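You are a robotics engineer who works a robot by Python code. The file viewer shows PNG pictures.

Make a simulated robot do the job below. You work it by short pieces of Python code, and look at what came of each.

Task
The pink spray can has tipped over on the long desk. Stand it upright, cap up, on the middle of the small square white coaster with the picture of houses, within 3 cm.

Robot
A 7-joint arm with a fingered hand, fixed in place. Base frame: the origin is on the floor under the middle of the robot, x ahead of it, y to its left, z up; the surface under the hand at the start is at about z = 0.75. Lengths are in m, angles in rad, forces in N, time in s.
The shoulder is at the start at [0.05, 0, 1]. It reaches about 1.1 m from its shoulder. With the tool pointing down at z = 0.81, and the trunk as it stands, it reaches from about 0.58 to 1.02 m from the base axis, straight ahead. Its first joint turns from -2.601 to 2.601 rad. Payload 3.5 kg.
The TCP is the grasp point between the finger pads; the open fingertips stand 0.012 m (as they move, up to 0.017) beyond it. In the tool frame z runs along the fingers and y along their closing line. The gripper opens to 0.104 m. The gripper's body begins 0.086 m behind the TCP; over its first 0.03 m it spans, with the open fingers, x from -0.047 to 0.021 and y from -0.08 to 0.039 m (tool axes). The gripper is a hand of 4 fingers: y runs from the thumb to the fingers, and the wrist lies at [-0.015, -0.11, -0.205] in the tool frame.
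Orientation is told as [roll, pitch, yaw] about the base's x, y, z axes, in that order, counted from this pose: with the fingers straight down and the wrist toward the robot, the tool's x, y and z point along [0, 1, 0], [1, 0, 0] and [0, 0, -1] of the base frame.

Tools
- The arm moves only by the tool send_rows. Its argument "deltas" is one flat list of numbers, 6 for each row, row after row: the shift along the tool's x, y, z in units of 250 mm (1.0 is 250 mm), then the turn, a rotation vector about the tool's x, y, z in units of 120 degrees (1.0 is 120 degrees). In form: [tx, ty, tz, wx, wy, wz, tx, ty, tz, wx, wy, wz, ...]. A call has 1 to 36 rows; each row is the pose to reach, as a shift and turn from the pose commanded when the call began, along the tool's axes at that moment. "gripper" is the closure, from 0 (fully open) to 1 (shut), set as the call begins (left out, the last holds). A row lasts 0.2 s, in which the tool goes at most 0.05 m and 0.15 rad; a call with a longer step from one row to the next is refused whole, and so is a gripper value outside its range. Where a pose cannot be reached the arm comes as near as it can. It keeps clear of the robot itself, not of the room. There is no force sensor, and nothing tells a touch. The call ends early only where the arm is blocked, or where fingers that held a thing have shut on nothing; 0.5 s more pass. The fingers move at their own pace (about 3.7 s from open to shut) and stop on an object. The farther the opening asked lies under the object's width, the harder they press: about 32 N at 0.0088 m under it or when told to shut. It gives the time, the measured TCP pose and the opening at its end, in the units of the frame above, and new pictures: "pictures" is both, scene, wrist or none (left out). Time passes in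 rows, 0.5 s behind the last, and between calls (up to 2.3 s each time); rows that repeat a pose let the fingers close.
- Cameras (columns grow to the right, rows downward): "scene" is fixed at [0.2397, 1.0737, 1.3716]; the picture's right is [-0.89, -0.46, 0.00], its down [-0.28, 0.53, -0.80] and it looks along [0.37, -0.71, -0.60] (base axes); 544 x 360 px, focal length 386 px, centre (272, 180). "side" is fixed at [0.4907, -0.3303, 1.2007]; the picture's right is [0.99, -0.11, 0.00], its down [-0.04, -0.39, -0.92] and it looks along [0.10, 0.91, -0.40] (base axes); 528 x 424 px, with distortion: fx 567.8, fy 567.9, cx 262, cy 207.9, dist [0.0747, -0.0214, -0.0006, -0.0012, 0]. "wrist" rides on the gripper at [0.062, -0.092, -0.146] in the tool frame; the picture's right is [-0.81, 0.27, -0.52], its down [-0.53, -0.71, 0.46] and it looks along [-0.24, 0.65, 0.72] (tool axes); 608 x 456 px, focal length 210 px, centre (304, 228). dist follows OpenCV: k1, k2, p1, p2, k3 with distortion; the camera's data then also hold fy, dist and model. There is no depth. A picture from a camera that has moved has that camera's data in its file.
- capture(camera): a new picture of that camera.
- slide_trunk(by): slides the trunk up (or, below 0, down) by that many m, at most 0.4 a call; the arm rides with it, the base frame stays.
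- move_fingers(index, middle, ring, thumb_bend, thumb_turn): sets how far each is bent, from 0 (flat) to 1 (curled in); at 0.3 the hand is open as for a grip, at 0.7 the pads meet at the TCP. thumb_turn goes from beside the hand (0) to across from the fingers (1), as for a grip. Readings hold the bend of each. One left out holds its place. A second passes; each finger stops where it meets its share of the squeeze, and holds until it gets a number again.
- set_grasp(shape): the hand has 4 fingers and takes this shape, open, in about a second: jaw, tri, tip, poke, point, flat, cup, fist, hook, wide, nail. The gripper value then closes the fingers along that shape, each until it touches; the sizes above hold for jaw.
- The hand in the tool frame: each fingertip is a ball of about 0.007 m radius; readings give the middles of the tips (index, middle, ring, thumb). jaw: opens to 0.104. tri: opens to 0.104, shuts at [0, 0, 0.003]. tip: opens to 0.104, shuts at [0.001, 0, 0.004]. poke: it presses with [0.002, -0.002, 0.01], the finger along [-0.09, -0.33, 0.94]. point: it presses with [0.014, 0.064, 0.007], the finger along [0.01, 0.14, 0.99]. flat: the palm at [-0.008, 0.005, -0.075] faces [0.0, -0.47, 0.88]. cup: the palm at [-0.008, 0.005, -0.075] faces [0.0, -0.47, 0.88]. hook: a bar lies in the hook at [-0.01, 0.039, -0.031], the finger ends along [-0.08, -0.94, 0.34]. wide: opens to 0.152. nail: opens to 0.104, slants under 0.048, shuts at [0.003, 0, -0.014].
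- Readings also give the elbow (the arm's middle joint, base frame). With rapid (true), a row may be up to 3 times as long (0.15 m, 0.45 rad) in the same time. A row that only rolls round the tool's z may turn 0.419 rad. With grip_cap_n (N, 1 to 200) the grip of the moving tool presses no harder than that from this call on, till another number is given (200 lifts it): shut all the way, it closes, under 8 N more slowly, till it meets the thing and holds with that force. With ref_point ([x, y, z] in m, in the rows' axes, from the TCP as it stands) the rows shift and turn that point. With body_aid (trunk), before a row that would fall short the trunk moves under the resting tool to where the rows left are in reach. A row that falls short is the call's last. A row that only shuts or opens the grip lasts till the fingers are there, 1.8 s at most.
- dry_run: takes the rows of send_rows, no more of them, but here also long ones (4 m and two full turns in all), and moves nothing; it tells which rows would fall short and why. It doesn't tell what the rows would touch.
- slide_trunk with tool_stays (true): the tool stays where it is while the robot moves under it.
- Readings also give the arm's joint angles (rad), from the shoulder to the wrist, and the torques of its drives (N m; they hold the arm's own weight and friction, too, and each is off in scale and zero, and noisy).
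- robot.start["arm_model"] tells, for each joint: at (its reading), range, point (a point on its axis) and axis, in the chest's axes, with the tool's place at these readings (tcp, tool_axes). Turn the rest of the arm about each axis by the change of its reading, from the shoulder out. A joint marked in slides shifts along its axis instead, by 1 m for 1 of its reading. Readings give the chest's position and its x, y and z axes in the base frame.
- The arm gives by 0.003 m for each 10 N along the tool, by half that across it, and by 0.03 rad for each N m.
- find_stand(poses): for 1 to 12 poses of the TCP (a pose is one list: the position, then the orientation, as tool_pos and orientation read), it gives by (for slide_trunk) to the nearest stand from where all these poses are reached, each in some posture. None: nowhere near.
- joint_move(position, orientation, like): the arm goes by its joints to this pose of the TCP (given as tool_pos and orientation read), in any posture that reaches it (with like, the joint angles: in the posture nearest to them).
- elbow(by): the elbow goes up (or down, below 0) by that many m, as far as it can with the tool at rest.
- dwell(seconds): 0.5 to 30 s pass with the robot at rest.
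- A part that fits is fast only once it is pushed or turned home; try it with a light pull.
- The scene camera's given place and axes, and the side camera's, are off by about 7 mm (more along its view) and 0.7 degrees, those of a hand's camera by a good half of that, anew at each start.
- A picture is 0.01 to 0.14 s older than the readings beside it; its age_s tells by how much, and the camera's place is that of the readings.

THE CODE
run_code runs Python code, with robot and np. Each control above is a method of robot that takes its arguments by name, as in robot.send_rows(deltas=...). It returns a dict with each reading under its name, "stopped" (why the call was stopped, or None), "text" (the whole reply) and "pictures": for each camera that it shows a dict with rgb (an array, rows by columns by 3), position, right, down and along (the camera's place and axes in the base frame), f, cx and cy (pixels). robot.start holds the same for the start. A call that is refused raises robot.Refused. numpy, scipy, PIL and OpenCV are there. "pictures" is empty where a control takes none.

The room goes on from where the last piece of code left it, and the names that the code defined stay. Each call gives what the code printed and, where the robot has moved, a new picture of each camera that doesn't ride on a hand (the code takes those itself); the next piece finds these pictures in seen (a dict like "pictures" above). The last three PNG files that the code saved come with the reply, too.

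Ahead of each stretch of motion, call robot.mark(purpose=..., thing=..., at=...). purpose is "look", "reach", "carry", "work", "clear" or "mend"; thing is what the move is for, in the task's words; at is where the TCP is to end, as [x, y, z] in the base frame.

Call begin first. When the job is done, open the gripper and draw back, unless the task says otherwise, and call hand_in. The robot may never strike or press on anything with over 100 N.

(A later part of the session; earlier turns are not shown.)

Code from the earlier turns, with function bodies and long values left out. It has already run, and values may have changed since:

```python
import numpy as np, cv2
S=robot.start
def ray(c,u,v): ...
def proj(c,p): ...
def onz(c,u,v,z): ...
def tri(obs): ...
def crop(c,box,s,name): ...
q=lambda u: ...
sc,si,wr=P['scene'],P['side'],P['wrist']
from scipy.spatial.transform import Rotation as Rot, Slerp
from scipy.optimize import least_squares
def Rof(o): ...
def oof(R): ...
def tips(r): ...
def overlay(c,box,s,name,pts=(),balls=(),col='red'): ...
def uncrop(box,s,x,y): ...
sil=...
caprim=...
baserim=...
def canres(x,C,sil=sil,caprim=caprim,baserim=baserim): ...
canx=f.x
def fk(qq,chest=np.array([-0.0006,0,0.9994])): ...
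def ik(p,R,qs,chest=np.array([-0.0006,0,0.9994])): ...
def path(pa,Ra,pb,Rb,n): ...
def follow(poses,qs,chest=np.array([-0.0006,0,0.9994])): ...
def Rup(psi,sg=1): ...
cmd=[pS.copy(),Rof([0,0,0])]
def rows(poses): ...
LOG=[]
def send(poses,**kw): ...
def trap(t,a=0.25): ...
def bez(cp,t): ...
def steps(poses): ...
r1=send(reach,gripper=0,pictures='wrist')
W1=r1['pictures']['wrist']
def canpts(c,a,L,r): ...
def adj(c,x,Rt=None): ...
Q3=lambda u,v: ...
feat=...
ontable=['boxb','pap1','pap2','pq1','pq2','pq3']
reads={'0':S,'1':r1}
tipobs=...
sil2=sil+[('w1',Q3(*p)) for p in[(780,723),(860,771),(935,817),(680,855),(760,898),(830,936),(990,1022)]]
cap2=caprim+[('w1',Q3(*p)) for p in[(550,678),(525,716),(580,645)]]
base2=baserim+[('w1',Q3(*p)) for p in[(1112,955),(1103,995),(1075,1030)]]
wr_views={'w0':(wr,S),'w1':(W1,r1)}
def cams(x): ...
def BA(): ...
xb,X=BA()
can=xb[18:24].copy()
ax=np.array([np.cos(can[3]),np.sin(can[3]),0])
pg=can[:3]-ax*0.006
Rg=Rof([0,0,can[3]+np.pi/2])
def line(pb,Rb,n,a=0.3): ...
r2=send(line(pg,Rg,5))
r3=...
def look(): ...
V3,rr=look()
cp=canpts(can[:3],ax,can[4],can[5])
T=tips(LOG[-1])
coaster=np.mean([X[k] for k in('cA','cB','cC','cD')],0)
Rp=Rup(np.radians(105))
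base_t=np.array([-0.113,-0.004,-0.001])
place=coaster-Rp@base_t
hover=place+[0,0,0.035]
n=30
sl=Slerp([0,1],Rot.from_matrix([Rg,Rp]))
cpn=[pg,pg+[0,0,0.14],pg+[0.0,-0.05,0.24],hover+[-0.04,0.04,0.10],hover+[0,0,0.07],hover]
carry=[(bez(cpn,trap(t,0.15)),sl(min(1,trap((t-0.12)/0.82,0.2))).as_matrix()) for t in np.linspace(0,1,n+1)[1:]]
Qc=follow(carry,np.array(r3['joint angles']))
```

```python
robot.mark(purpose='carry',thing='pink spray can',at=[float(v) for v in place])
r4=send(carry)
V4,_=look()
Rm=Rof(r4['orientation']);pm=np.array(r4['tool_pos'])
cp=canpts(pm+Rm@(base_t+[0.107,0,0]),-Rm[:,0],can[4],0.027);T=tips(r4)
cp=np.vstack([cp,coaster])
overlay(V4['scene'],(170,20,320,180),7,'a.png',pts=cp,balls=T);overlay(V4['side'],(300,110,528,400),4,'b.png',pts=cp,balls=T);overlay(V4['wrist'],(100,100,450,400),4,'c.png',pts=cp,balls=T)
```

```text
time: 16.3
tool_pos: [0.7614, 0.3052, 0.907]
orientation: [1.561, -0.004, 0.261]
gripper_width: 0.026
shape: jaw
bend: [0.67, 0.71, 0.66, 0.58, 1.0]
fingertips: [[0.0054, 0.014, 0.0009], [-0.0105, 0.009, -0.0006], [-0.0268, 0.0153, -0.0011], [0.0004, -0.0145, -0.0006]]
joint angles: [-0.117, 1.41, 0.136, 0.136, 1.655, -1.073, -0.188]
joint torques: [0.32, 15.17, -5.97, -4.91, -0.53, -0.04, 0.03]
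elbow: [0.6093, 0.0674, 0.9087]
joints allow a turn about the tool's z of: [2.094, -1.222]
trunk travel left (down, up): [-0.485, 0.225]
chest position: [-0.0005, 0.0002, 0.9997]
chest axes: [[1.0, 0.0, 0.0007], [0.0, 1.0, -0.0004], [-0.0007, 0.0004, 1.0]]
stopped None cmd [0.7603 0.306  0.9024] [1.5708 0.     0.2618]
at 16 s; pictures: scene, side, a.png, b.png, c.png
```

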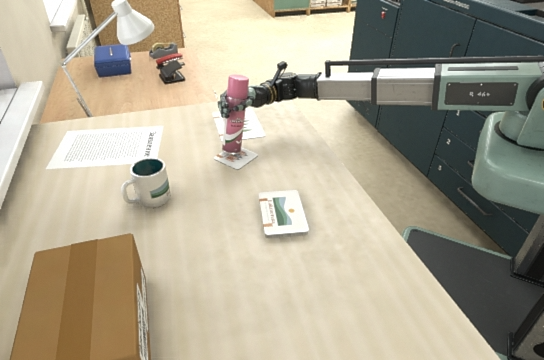

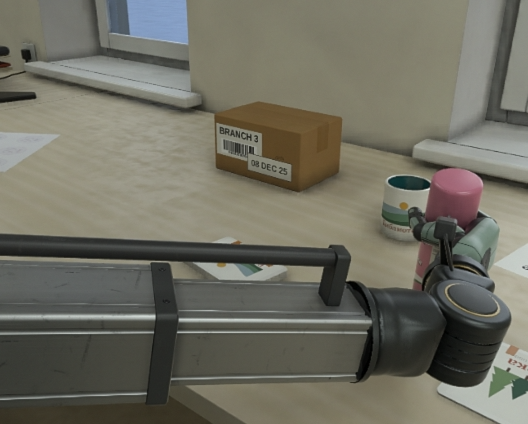

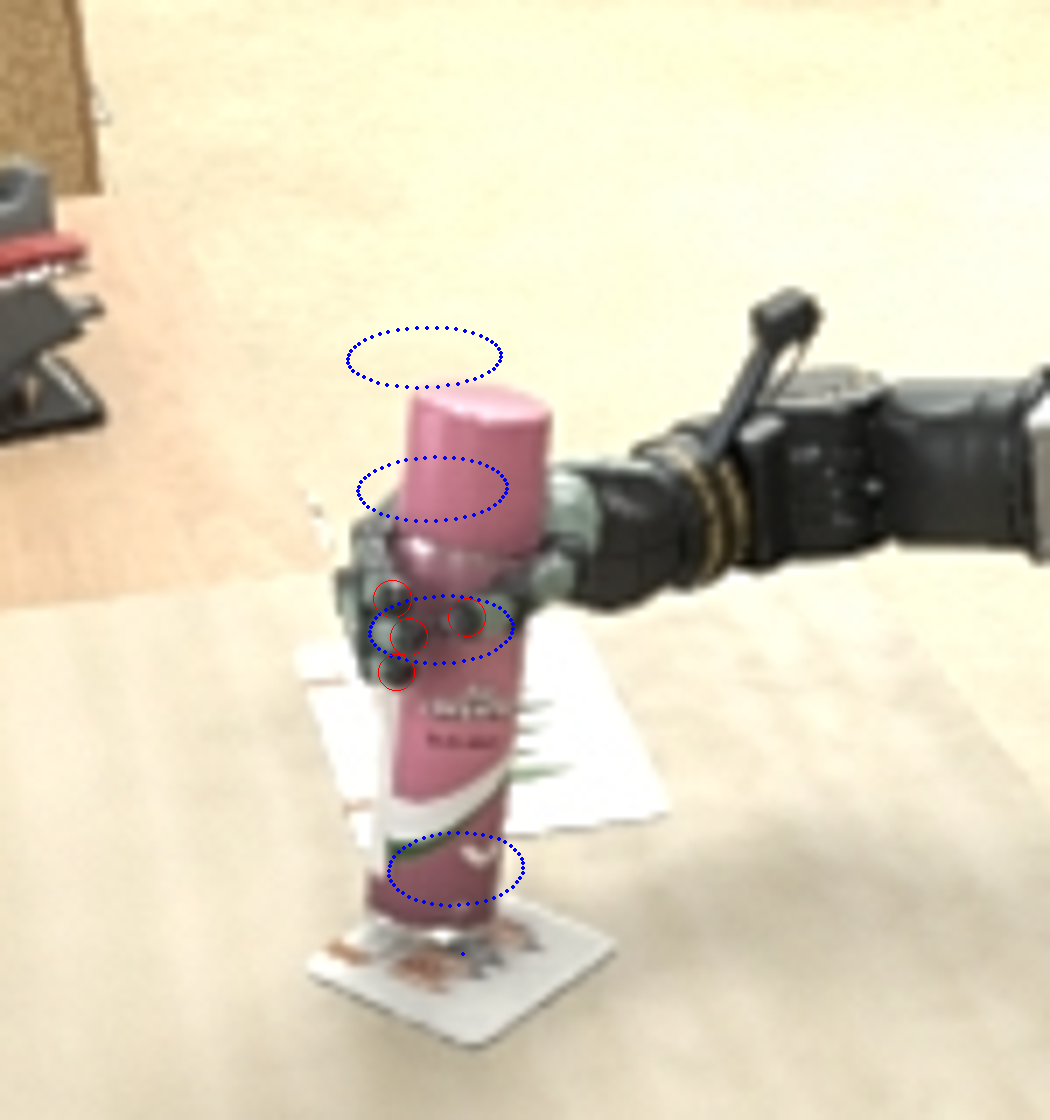

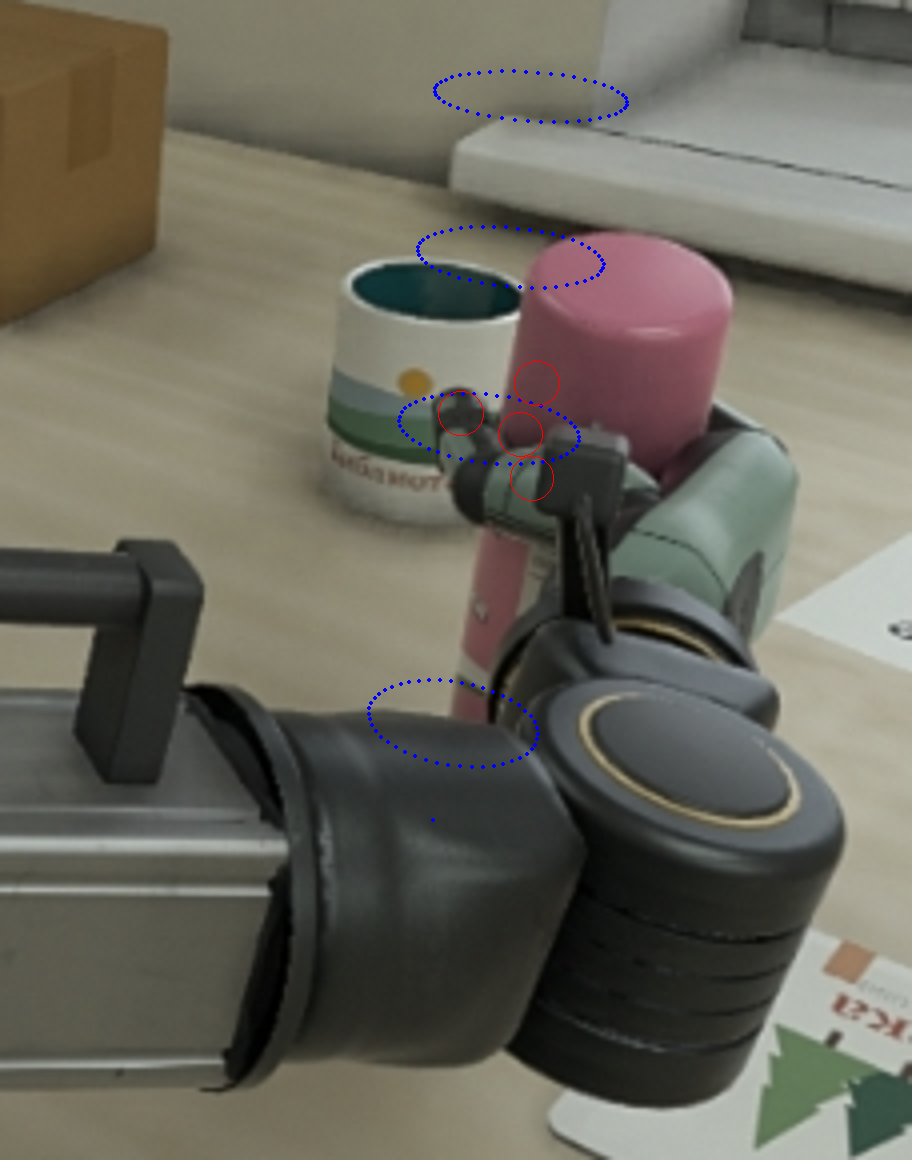

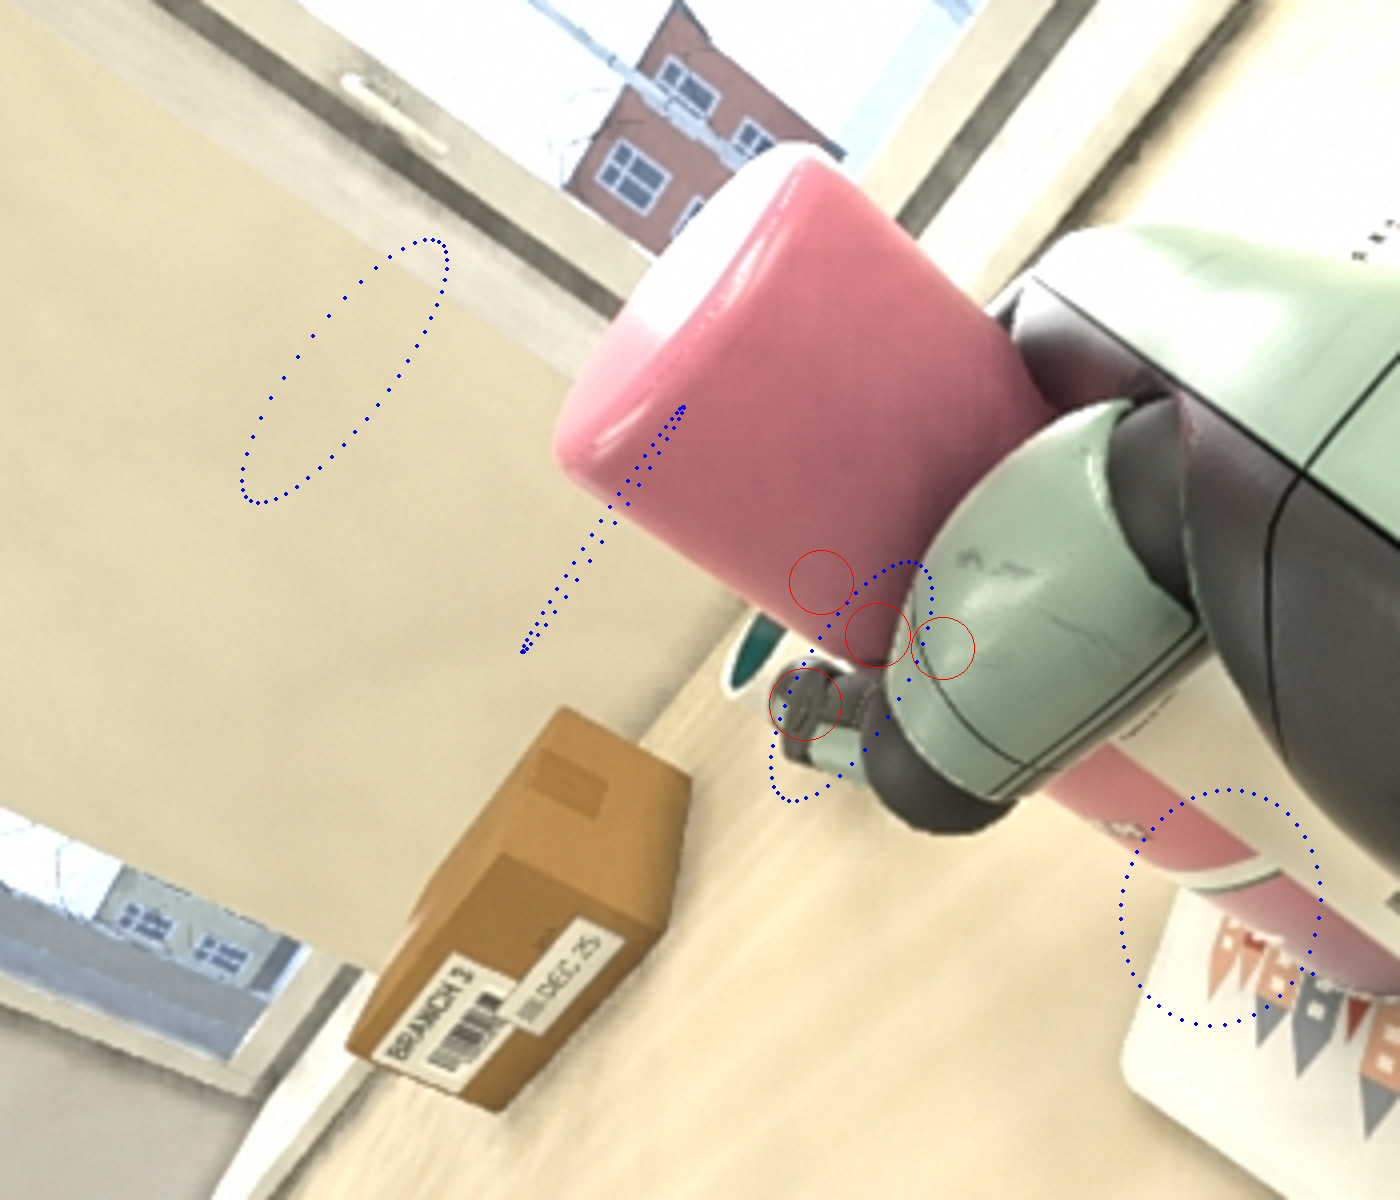

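```python
ua=lambda x,y:('scene',uncrop((170,20),7,x,y));ub=lambda x,y:('side',uncrop((300,110),4,x,y));uc=lambda x,y:('wrist',uncrop((100,100),4,x,y))
sil4=[ua(407,430),ua(401,500),ua(551,440),ua(545,500),ua(526,660),ua(508,820),ua(498,900),ua(368,890),
 ub(519,320),ub(505,390),ub(727,330),ub(714,390),ub(476,560),ub(462,640),ub(452,700),
 uc(620,510),uc(700,562),uc(790,625),uc(860,191),uc(920,247),uc(975,298)]
cap4=[ua(480,384),ub(625,232),ub(570,238),ub(690,251),uc(600,338),uc(640,279),uc(700,208)]
base4=[ua(430,940),ua(470,936)]
def cylres(x,C,sil,cap,base):
    c=x[:3];a=np.array([x[3],x[4],1]);a/=np.linalg.norm(a);L,r=x[5],x[6];out=[]
    for k,(u,v) in sil:
        o,d=ray(C[k],u,v);n=np.cross(d,a);n/=np.linalg.norm(n);out.append(abs((c-o)@n)-r)
    for lst,sg,dr in((cap,1,0.002),(base,-1,0)):
        e=c+sg*a*L/2
        for k,(u,v) in lst:
            o,d=ray(C[k],u,v);w=o-e;wp=w-(w@a)*a;dp=d-(d@a)*a
            A_=dp@dp;B_=wp@dp;D=max(B_**2-A_*(wp@wp-(r-dr)**2),1e-9)
            out.append(min(sg*((w+t*d)@a) for t in[(-B_+s_*np.sqrt(D))/A_ for s_ in(-1,1)])*np.sqrt(A_))
    out.append((L-0.213)*1.0)
    return np.array(out)
def fitcan(C,sil,cap,base,x0):
    f=least_squares(cylres,x0,args=(C,sil,cap,base));x=f.x;a=np.array([x[3],x[4],1]);a/=np.linalg.norm(a)
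    b=x[:3]-a*x[5]/2;print('fit',x,'\nres',f.fun,'\ntilt',np.degrees(np.arccos(a[2])),'base',b,'lowest',b[2]-x[6]*np.hypot(a[0],a[1]));return x,a,b
x4,a4,b4=fitcan(V4,sil4,cap4,base4,[0.775,0.28,0.865,-0.1,-0.1,0.213,0.027])
print('in tool',Rm.T@a4,Rm.T@(b4-pm))
cp=np.vstack([canpts(x4[:3],-a4,x4[5],x4[6]),[X[k] for k in('cA','cB','cC','cD')]])
overlay(V4['scene'],(200,65,275,180),10,'a.png',pts=cp);overlay(V4['wrist'],(200,100,560,456),4,'c.png',pts=cp);crop(V4['wrist'],(360,270,520,440),7,'b.png')
```

```text
fit [ 0.7747  0.2693  0.8661 -0.0456 -0.2119  0.2139  0.0273] 
res [-0.     -0.0001  0.0001  0.0004  0.0001  0.0001 -0.0003 -0.0006  0.0012
  0.0013 -0.0014 -0.0007  0.0002 -0.0002 -0.0006 -0.0011 -0.0013 -0.0011
  0.0003  0.0009  0.0015 -0.0016  0.0007  0.0009 -0.0001  0.0001  0.0005
  0.0006  0.001   0.      0.0009] 
tilt 12.228565110079074 base [0.7794 0.2915 0.7616] lowest 0.7557896742640714
in tool [ 0.9758 -0.0925 -0.1981] [-0.1457  0.0133 -0.0165]
at 16 s; pictures: a.png, c.png, b.png
```

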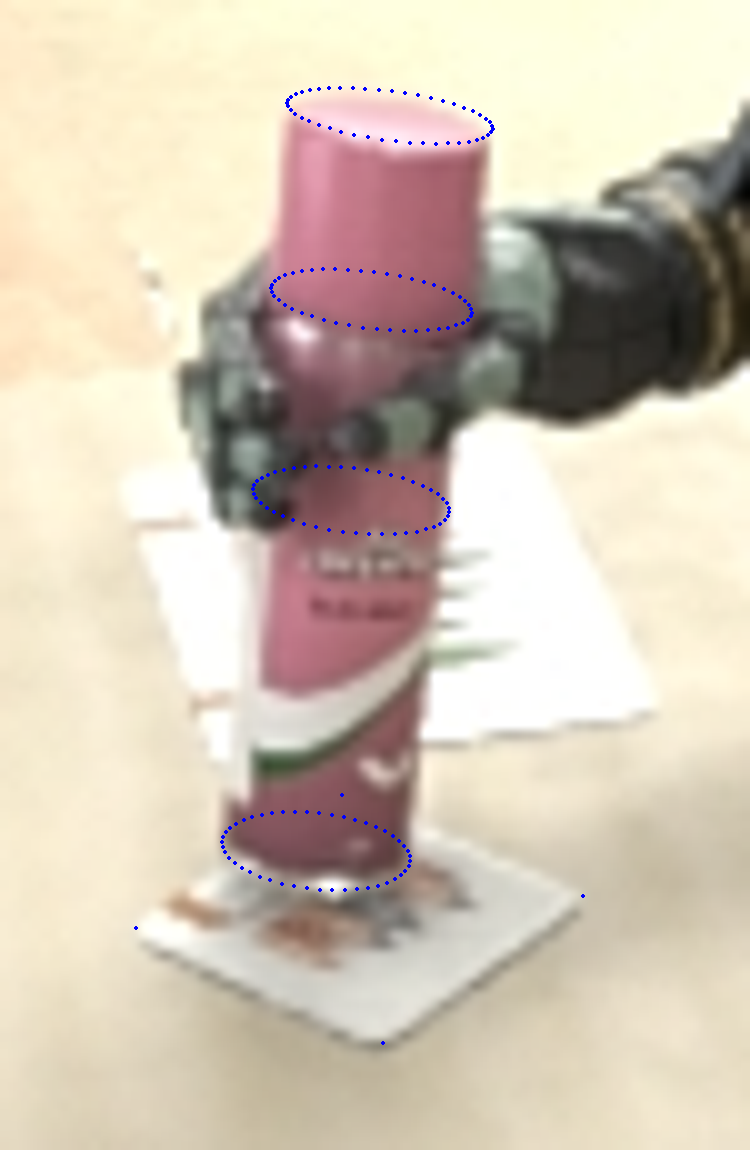

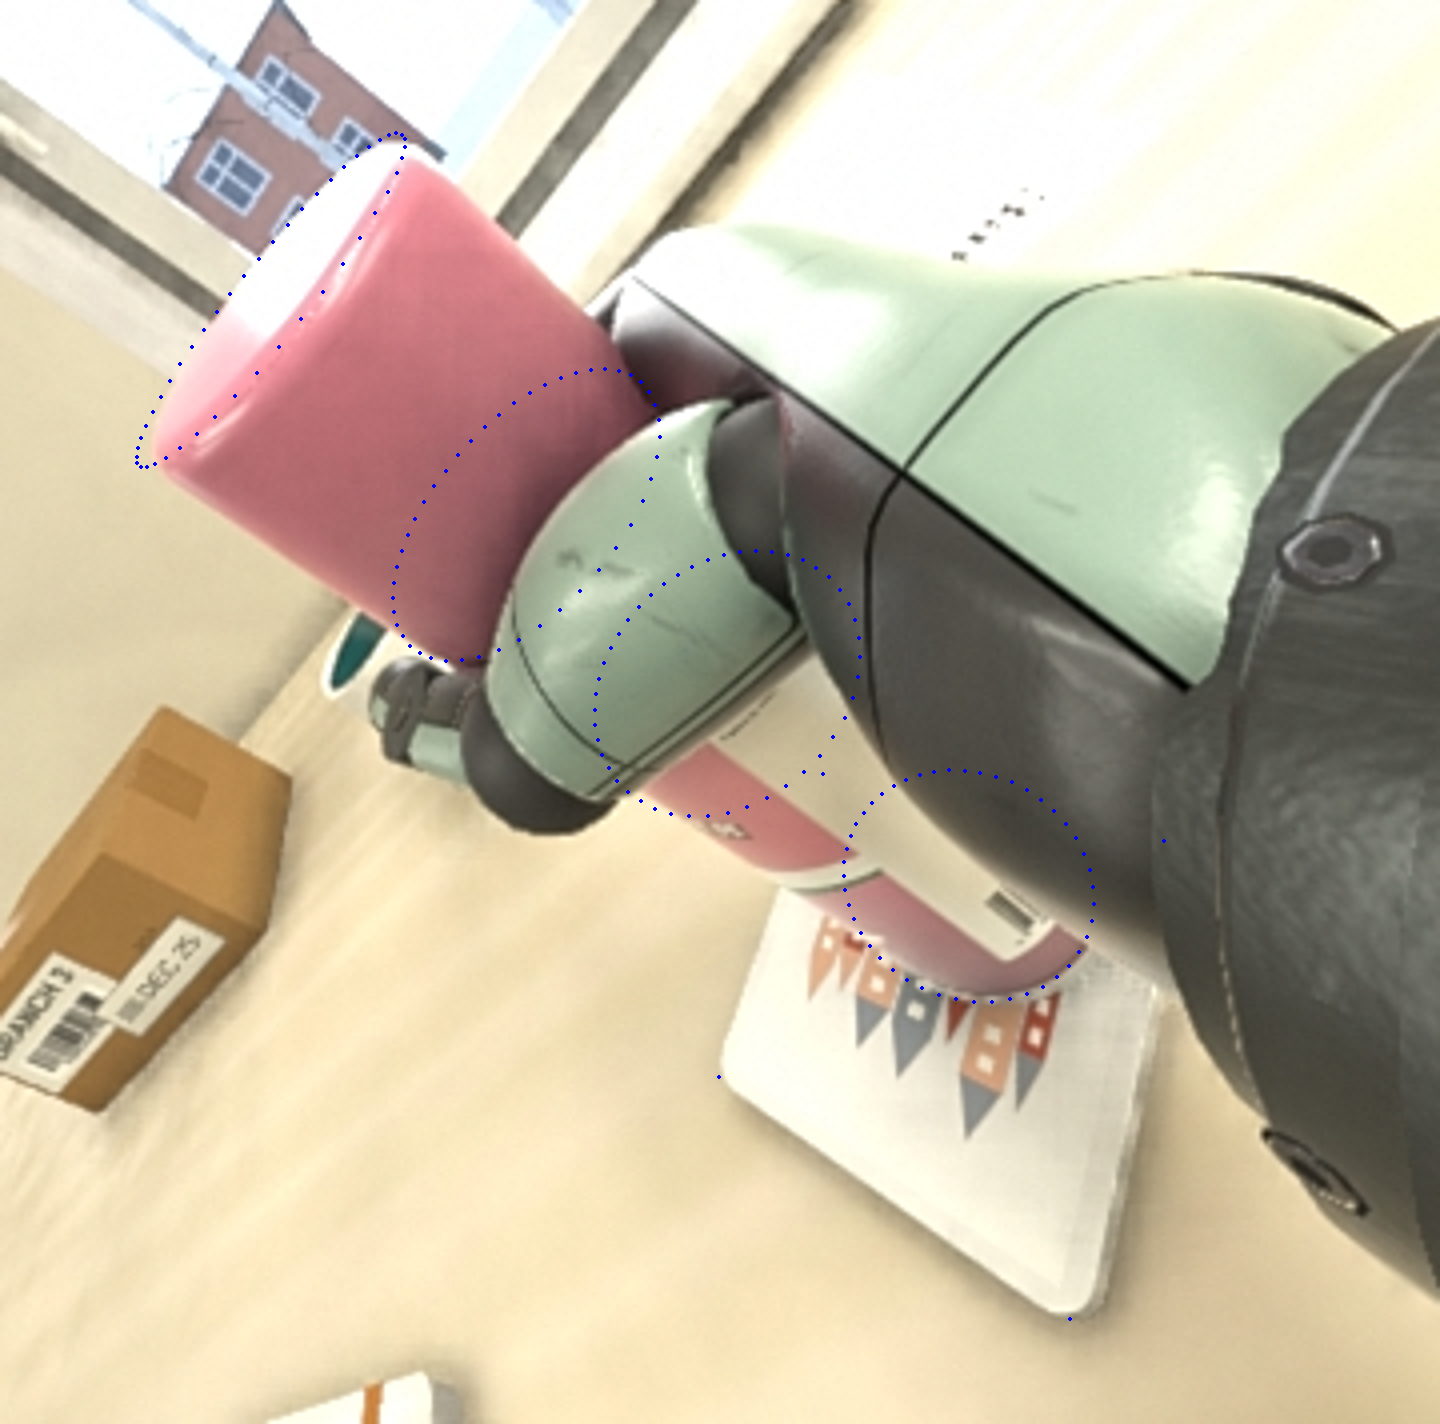

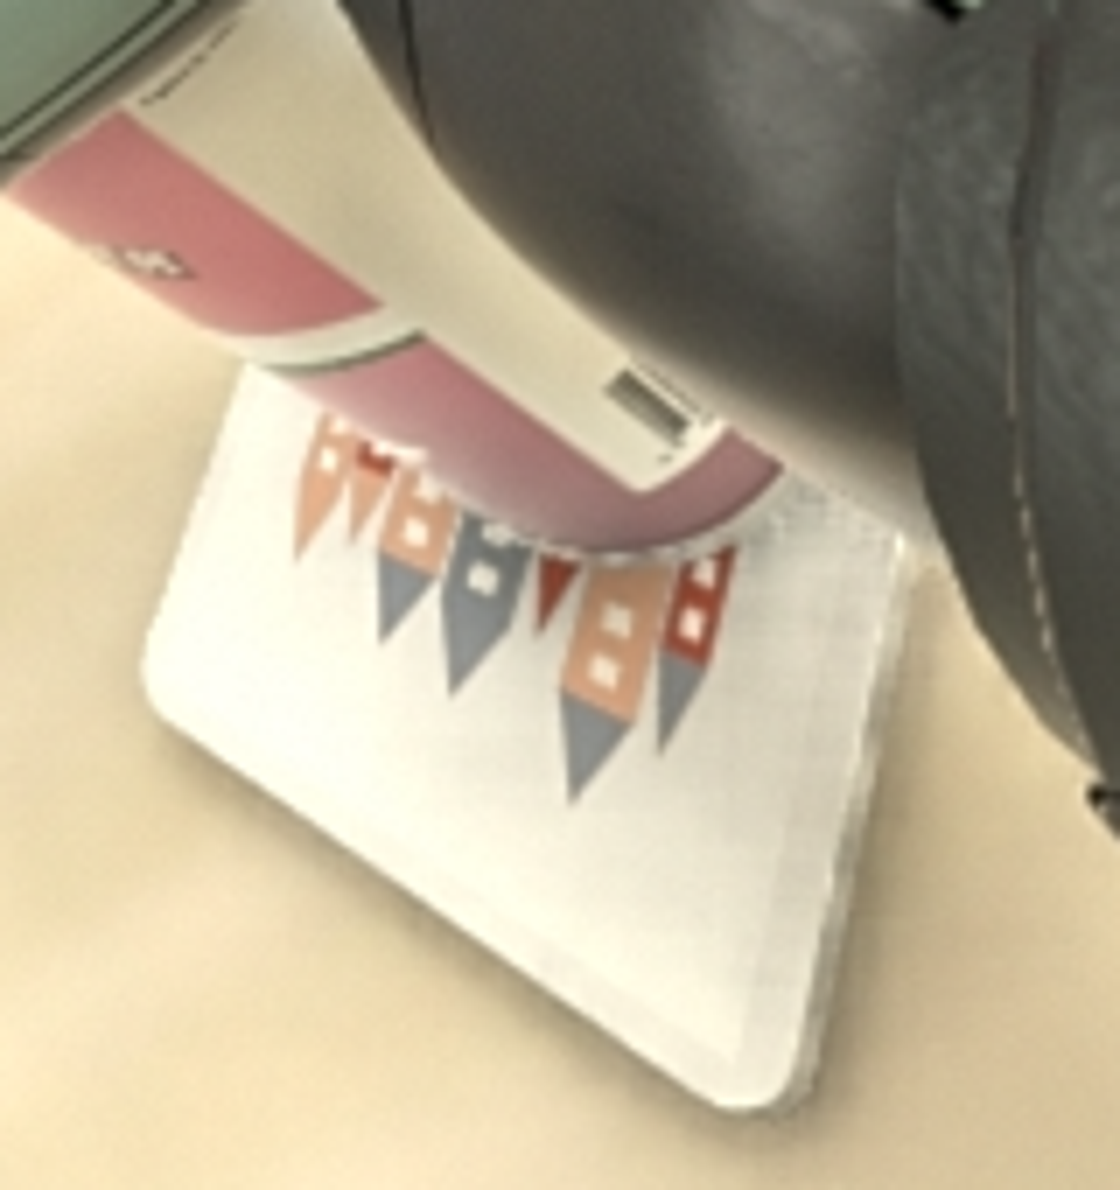

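```python
def upright(a):
    w=np.cross(a,[0,0,1]);return Rot.from_rotvec(w/np.linalg.norm(w)*np.arccos(a[2])).as_matrix()
b_t=Rm.T@(b4-pm);a_t=Rm.T@a4
Rn=upright(a4)@Rm;bt=coaster+[0,0,0.010]
b0=cmd[0]+cmd[1]@b_t;sl=Slerp([0,1],Rot.from_matrix([cmd[1],Rn]))
n=8;fix=[]
for t in np.linspace(0,1,n+1)[1:]:
    R=sl(min(1,trap((t-0.15)/0.85,0.3))).as_matrix();b=bez([b0,b0+[0,0,0.018],b0+[0,0,0.018],bt+[0,0,0.004],bt],t);fix.append((b-R@b_t,R));print(b,fix[-1][0])
print(steps(fix),follow(fix,np.array(r4['joint angles']))[-1])
robot.mark(purpose='mend',thing='pink spray can',at=[float(v) for v in fix[-1][0]])
r5=send(fix)
V5,_=look()
Rm5=Rof(r5['orientation']);pm5=np.array(r5['tool_pos']);a5=Rm5@a_t;b5=pm5+Rm5@b_t;print(a5,b5)
cp=np.vstack([canpts(b5+a5*x4[5]/2,-a5,x4[5],x4[6]),[X[k] for k in('cA','cB','cC','cD')]])
overlay(V5['scene'],(195,60,285,180),10,'a.png',pts=cp);overlay(V5['side'],(360,130,528,360),5,'b.png',pts=cp);overlay(V5['wrist'],(200,100,560,456),4,'c.png',pts=cp)
```

```text
[0.7773 0.2936 0.7641] [0.7602 0.3061 0.9098]
[0.7764 0.2941 0.7687] [0.7595 0.3076 0.9143]
[0.7743 0.2951 0.771 ] [0.7581 0.3129 0.9162]
[0.771  0.2968 0.7714] [0.7559 0.3211 0.9158]
[0.7667 0.299  0.7705] [0.7528 0.3298 0.9137]
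[0.7622 0.3013 0.7687] [0.7494 0.3386 0.9105]
[0.7584 0.3032 0.7666] [0.7465 0.3452 0.9071]
[0.7567 0.304  0.7644] [0.7451 0.3476 0.9045]
(np.float64(0.009962872893118969), 0.0463177793878584) [-0.1908  1.4808  0.1282  0.1282  1.3709 -0.9856 -0.0121]
time: 18.5
tool_pos: [0.7475, 0.3467, 0.9043]
orientation: [1.371, 0.093, 0.249]
gripper_width: 0.0259
shape: jaw
bend: [0.68, 0.71, 0.67, 0.58, 1.0]
fingertips: [[0.0054, 0.014, 0.0009], [-0.0105, 0.009, -0.0006], [-0.0268, 0.0142, -0.0034], [0.0004, -0.0145, -0.0006]]
joint angles: [-0.187, 1.482, 0.129, 0.129, 1.374, -0.99, -0.01]
joint torques: [-0.07, 23.03, -4.16, -3.04, 1.55, 0.16, 0.06]
elbow: [0.5973, 0.1013, 0.9527]
joints allow a turn about the tool's z of: [2.094, -2.094]
trunk travel left (down, up): [-0.485, 0.225]
chest position: [0.0006, 0.0005, 0.9994]
chest axes: [[1.0, 0.0, 0.0], [0.0, 1.0, -0.0007], [0.0, 0.0007, 1.0]]
stopped None cmd [0.7451 0.3476 0.9045] [1.3705 0.0927 0.2525]
[ 0.0004 -0.0004  1.    ] [0.7589 0.3031 0.7642]
at 18 s; pictures: scene, side, a.png, b.png, c.png
```

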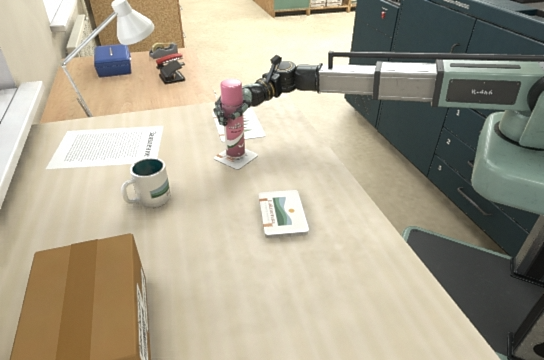

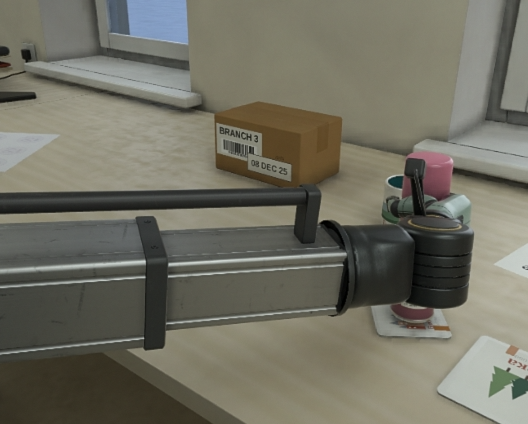

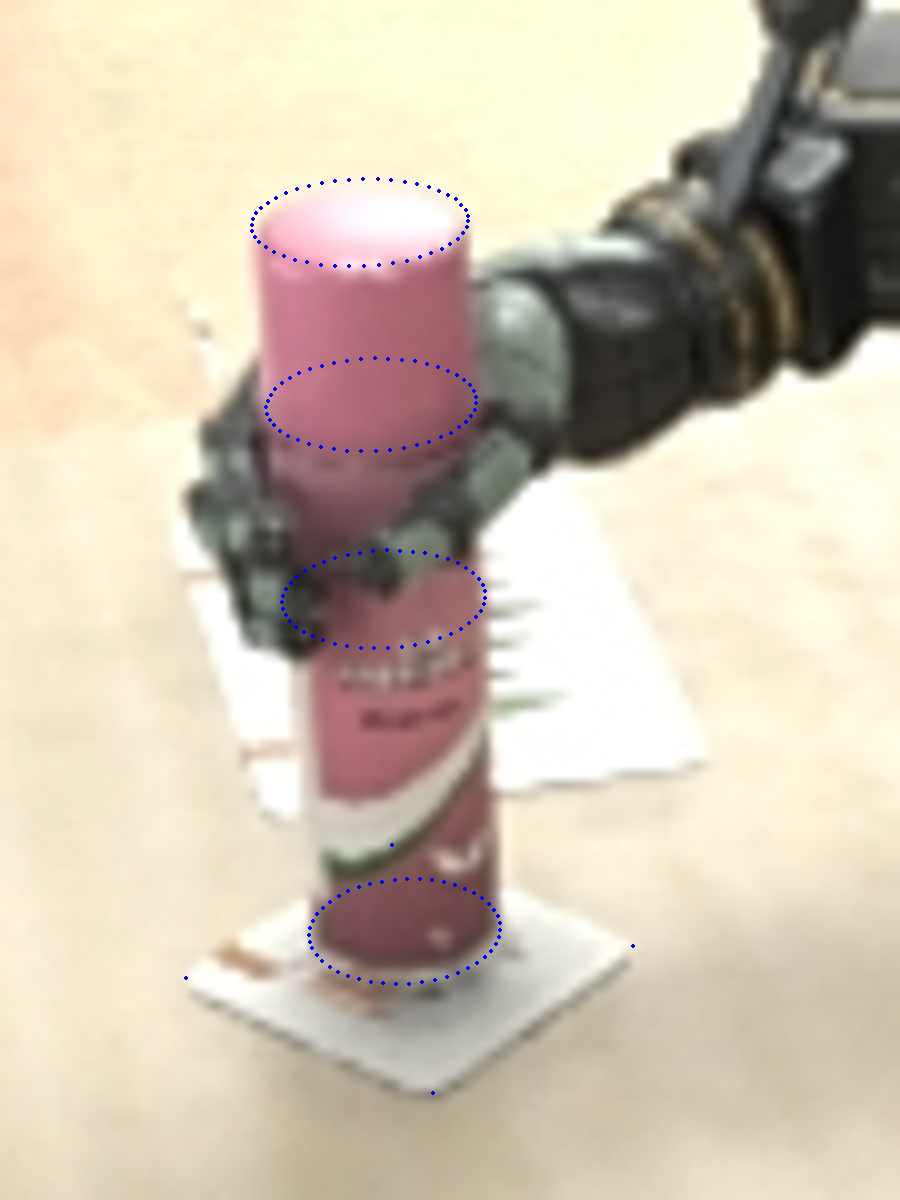

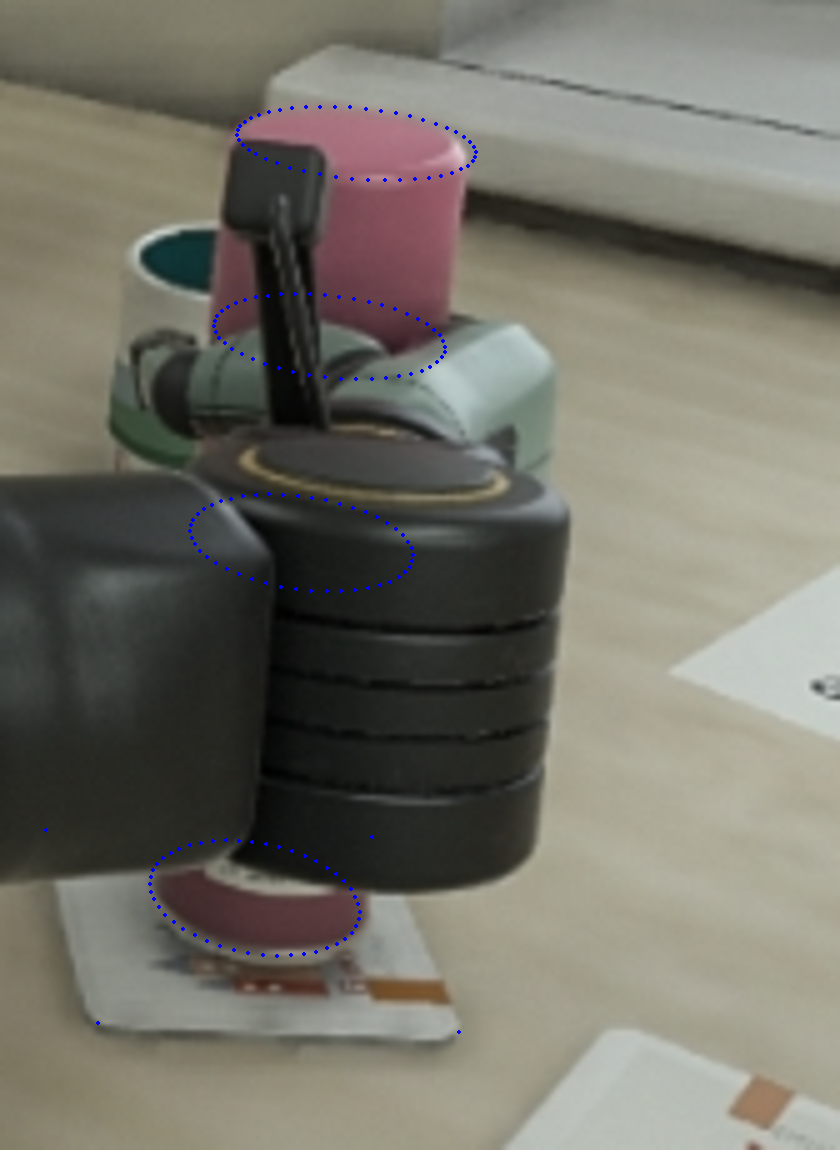

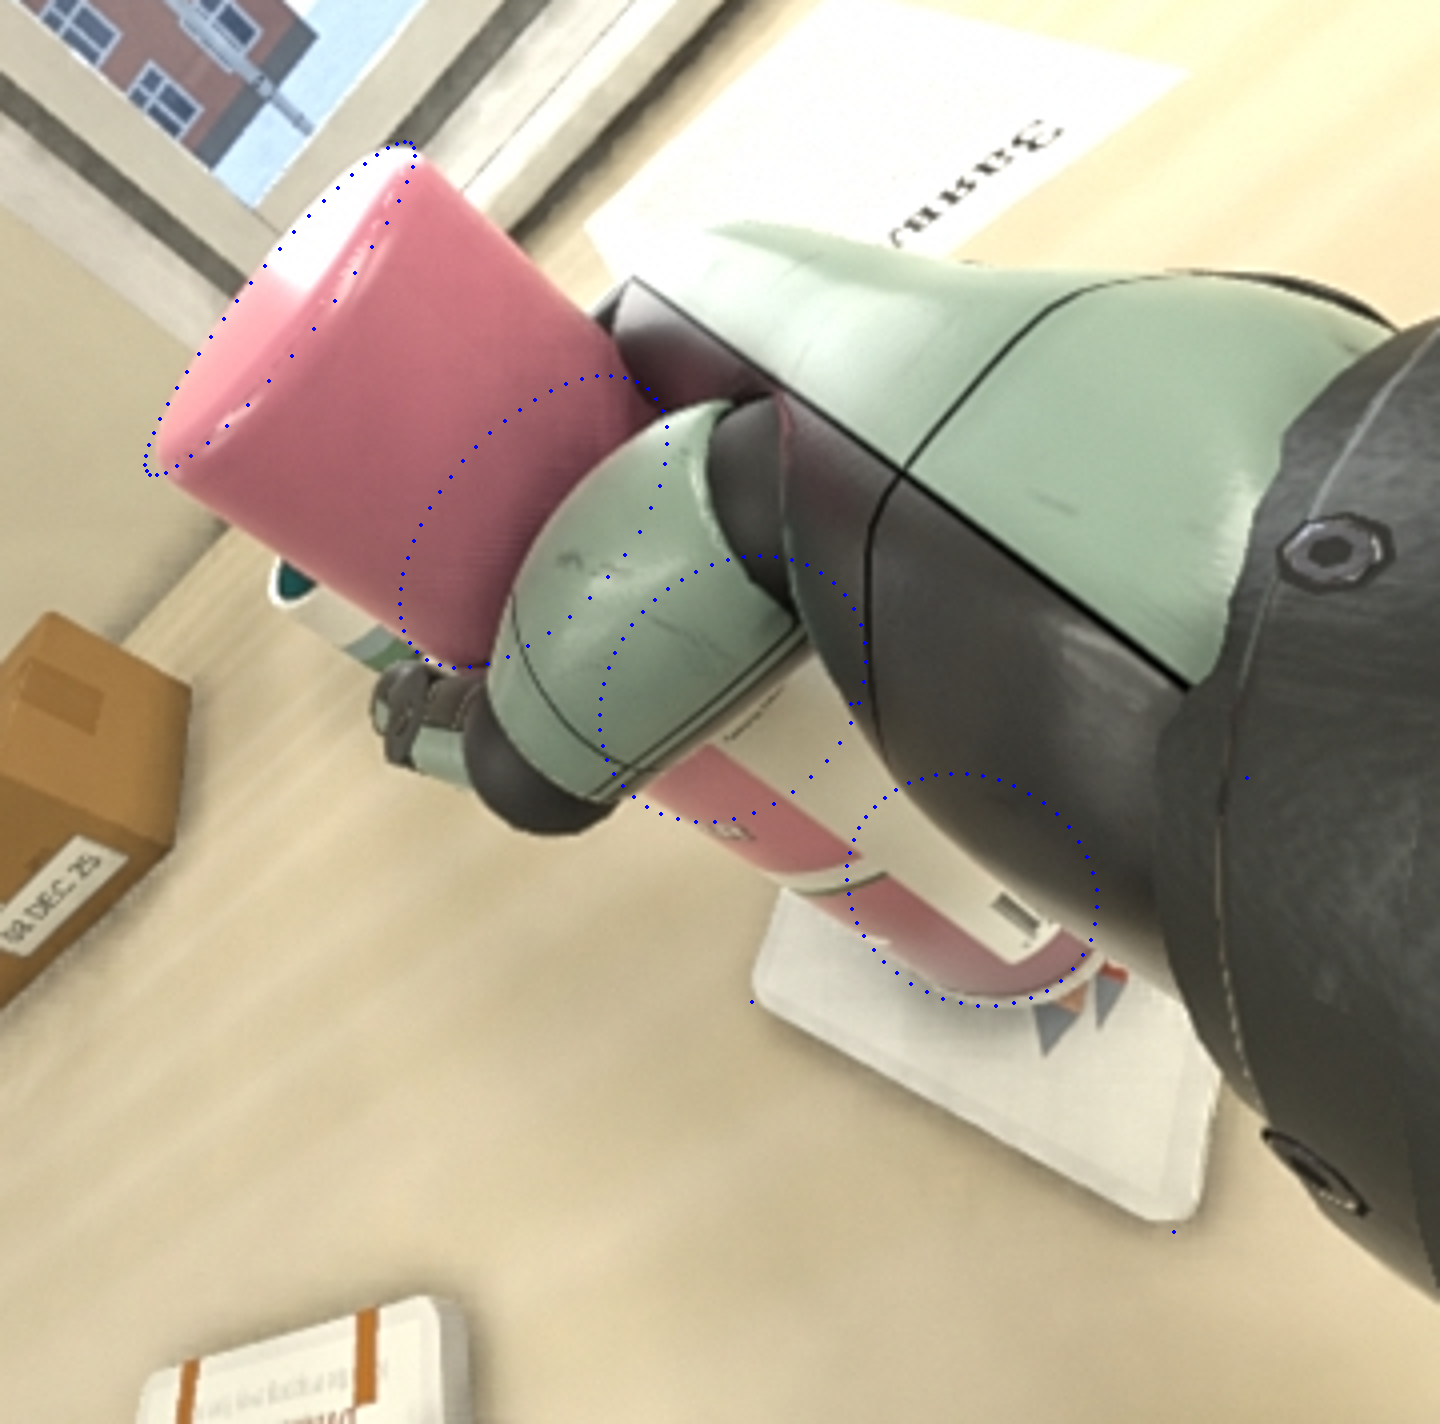

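```python
ua=lambda x,y:('scene',uncrop((195,60),10,x,y));ub=lambda x,y:('side',uncrop((360,130),5,x,y));uc=lambda x,y:('wrist',uncrop((200,100),4,x,y))
sil5=[ua(254,270),ua(260,340),ua(470,245),ua(489,640),ua(498,820),ua(500,880),ua(309,920),
 ub(216,270),ub(210,325),ub(465,200),ub(452,300),ub(154,880),ub(367,900),
 uc(220,512),uc(300,565),uc(390,626),uc(460,190),uc(520,247),uc(575,298),uc(660,803),uc(730,850),uc(830,917)]
cap5=[ub(340,107),ub(400,114),uc(200,341),uc(240,283),uc(310,200)]
base5=[ua(400,981),ub(285,966),ub(220,951),ub(340,953),uc(990,1007),uc(1050,998),uc(1090,970)]
x5,a5,b5=fitcan(V5,sil5,cap5,base5,[0.759,0.303,0.87,0,0,0.213,0.027])
if np.degrees(np.arccos(a5[2]))<2:
    pdown=cmd[0]+[-0.002,0.001,-0.0095]
    robot.mark(purpose='carry',thing='pink spray can',at=[float(v) for v in pdown])
    r6=send(line(pdown,cmd[1],3))
    V6,_=look()
    cp=np.vstack([canpts(coaster+[0,0,.107],np.array([0,0,-1.]),0.214,0.027),[X[k] for k in('cA','cB','cC','cD')]])
    overlay(V6['scene'],(195,60,285,180),8,'a.png',pts=cp);overlay(V6['side'],(360,130,528,360),5,'b.png',pts=cp);overlay(V6['wrist'],(200,100,560,456),3,'c.png',pts=cp)
```

```text
fit [ 0.7594  0.3015  0.8716 -0.0029  0.0126  0.215   0.0273] 
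res [ 0.0002  0.0002  0.0001 -0.     -0.     -0.0003  0.0006  0.0015  0.0015
 -0.0011 -0.0008  0.0008 -0.0008 -0.0009 -0.0009 -0.0007 -0.0001  0.0003
  0.0008 -0.001  -0.0009 -0.0008 -0.0001 -0.0001  0.0006  0.0008  0.0008
  0.0004  0.0012  0.0004  0.0002  0.0003  0.0001  0.      0.002 ] 
tilt 0.7419716485465199 base [0.7597 0.3001 0.7641] lowest 0.7637536166317419
time: 19.4
tool_pos: [0.7451, 0.3479, 0.8956]
orientation: [1.369, 0.093, 0.249]
gripper_width: 0.0259
shape: jaw
bend: [0.68, 0.71, 0.67, 0.58, 1.0]
fingertips: [[0.0054, 0.014, 0.0009], [-0.0105, 0.009, -0.0006], [-0.0268, 0.0142, -0.0034], [0.0004, -0.0145, -0.0006]]
joint angles: [-0.187, 1.47, 0.129, 0.129, 1.379, -0.986, -0.026]
joint torques: [-0.02, 19.29, -4.59, -3.35, 0.87, -0.02, -0.1]
elbow: [0.5937, 0.1005, 0.942]
joints allow a turn about the tool's z of: [2.094, -2.094]
trunk travel left (down, up): [-0.485, 0.225]
chest position: [0.0003, 0.0004, 0.9995]
chest axes: [[1.0, 0.0, 0.0003], [0.0, 1.0, -0.0006], [-0.0003, 0.0006, 1.0]]
stopped None cmd [0.7431 0.3486 0.895 ] [1.3705 0.0927 0.2525]
at 19 s; pictures: scene, side, a.png, b.png, c.png
```

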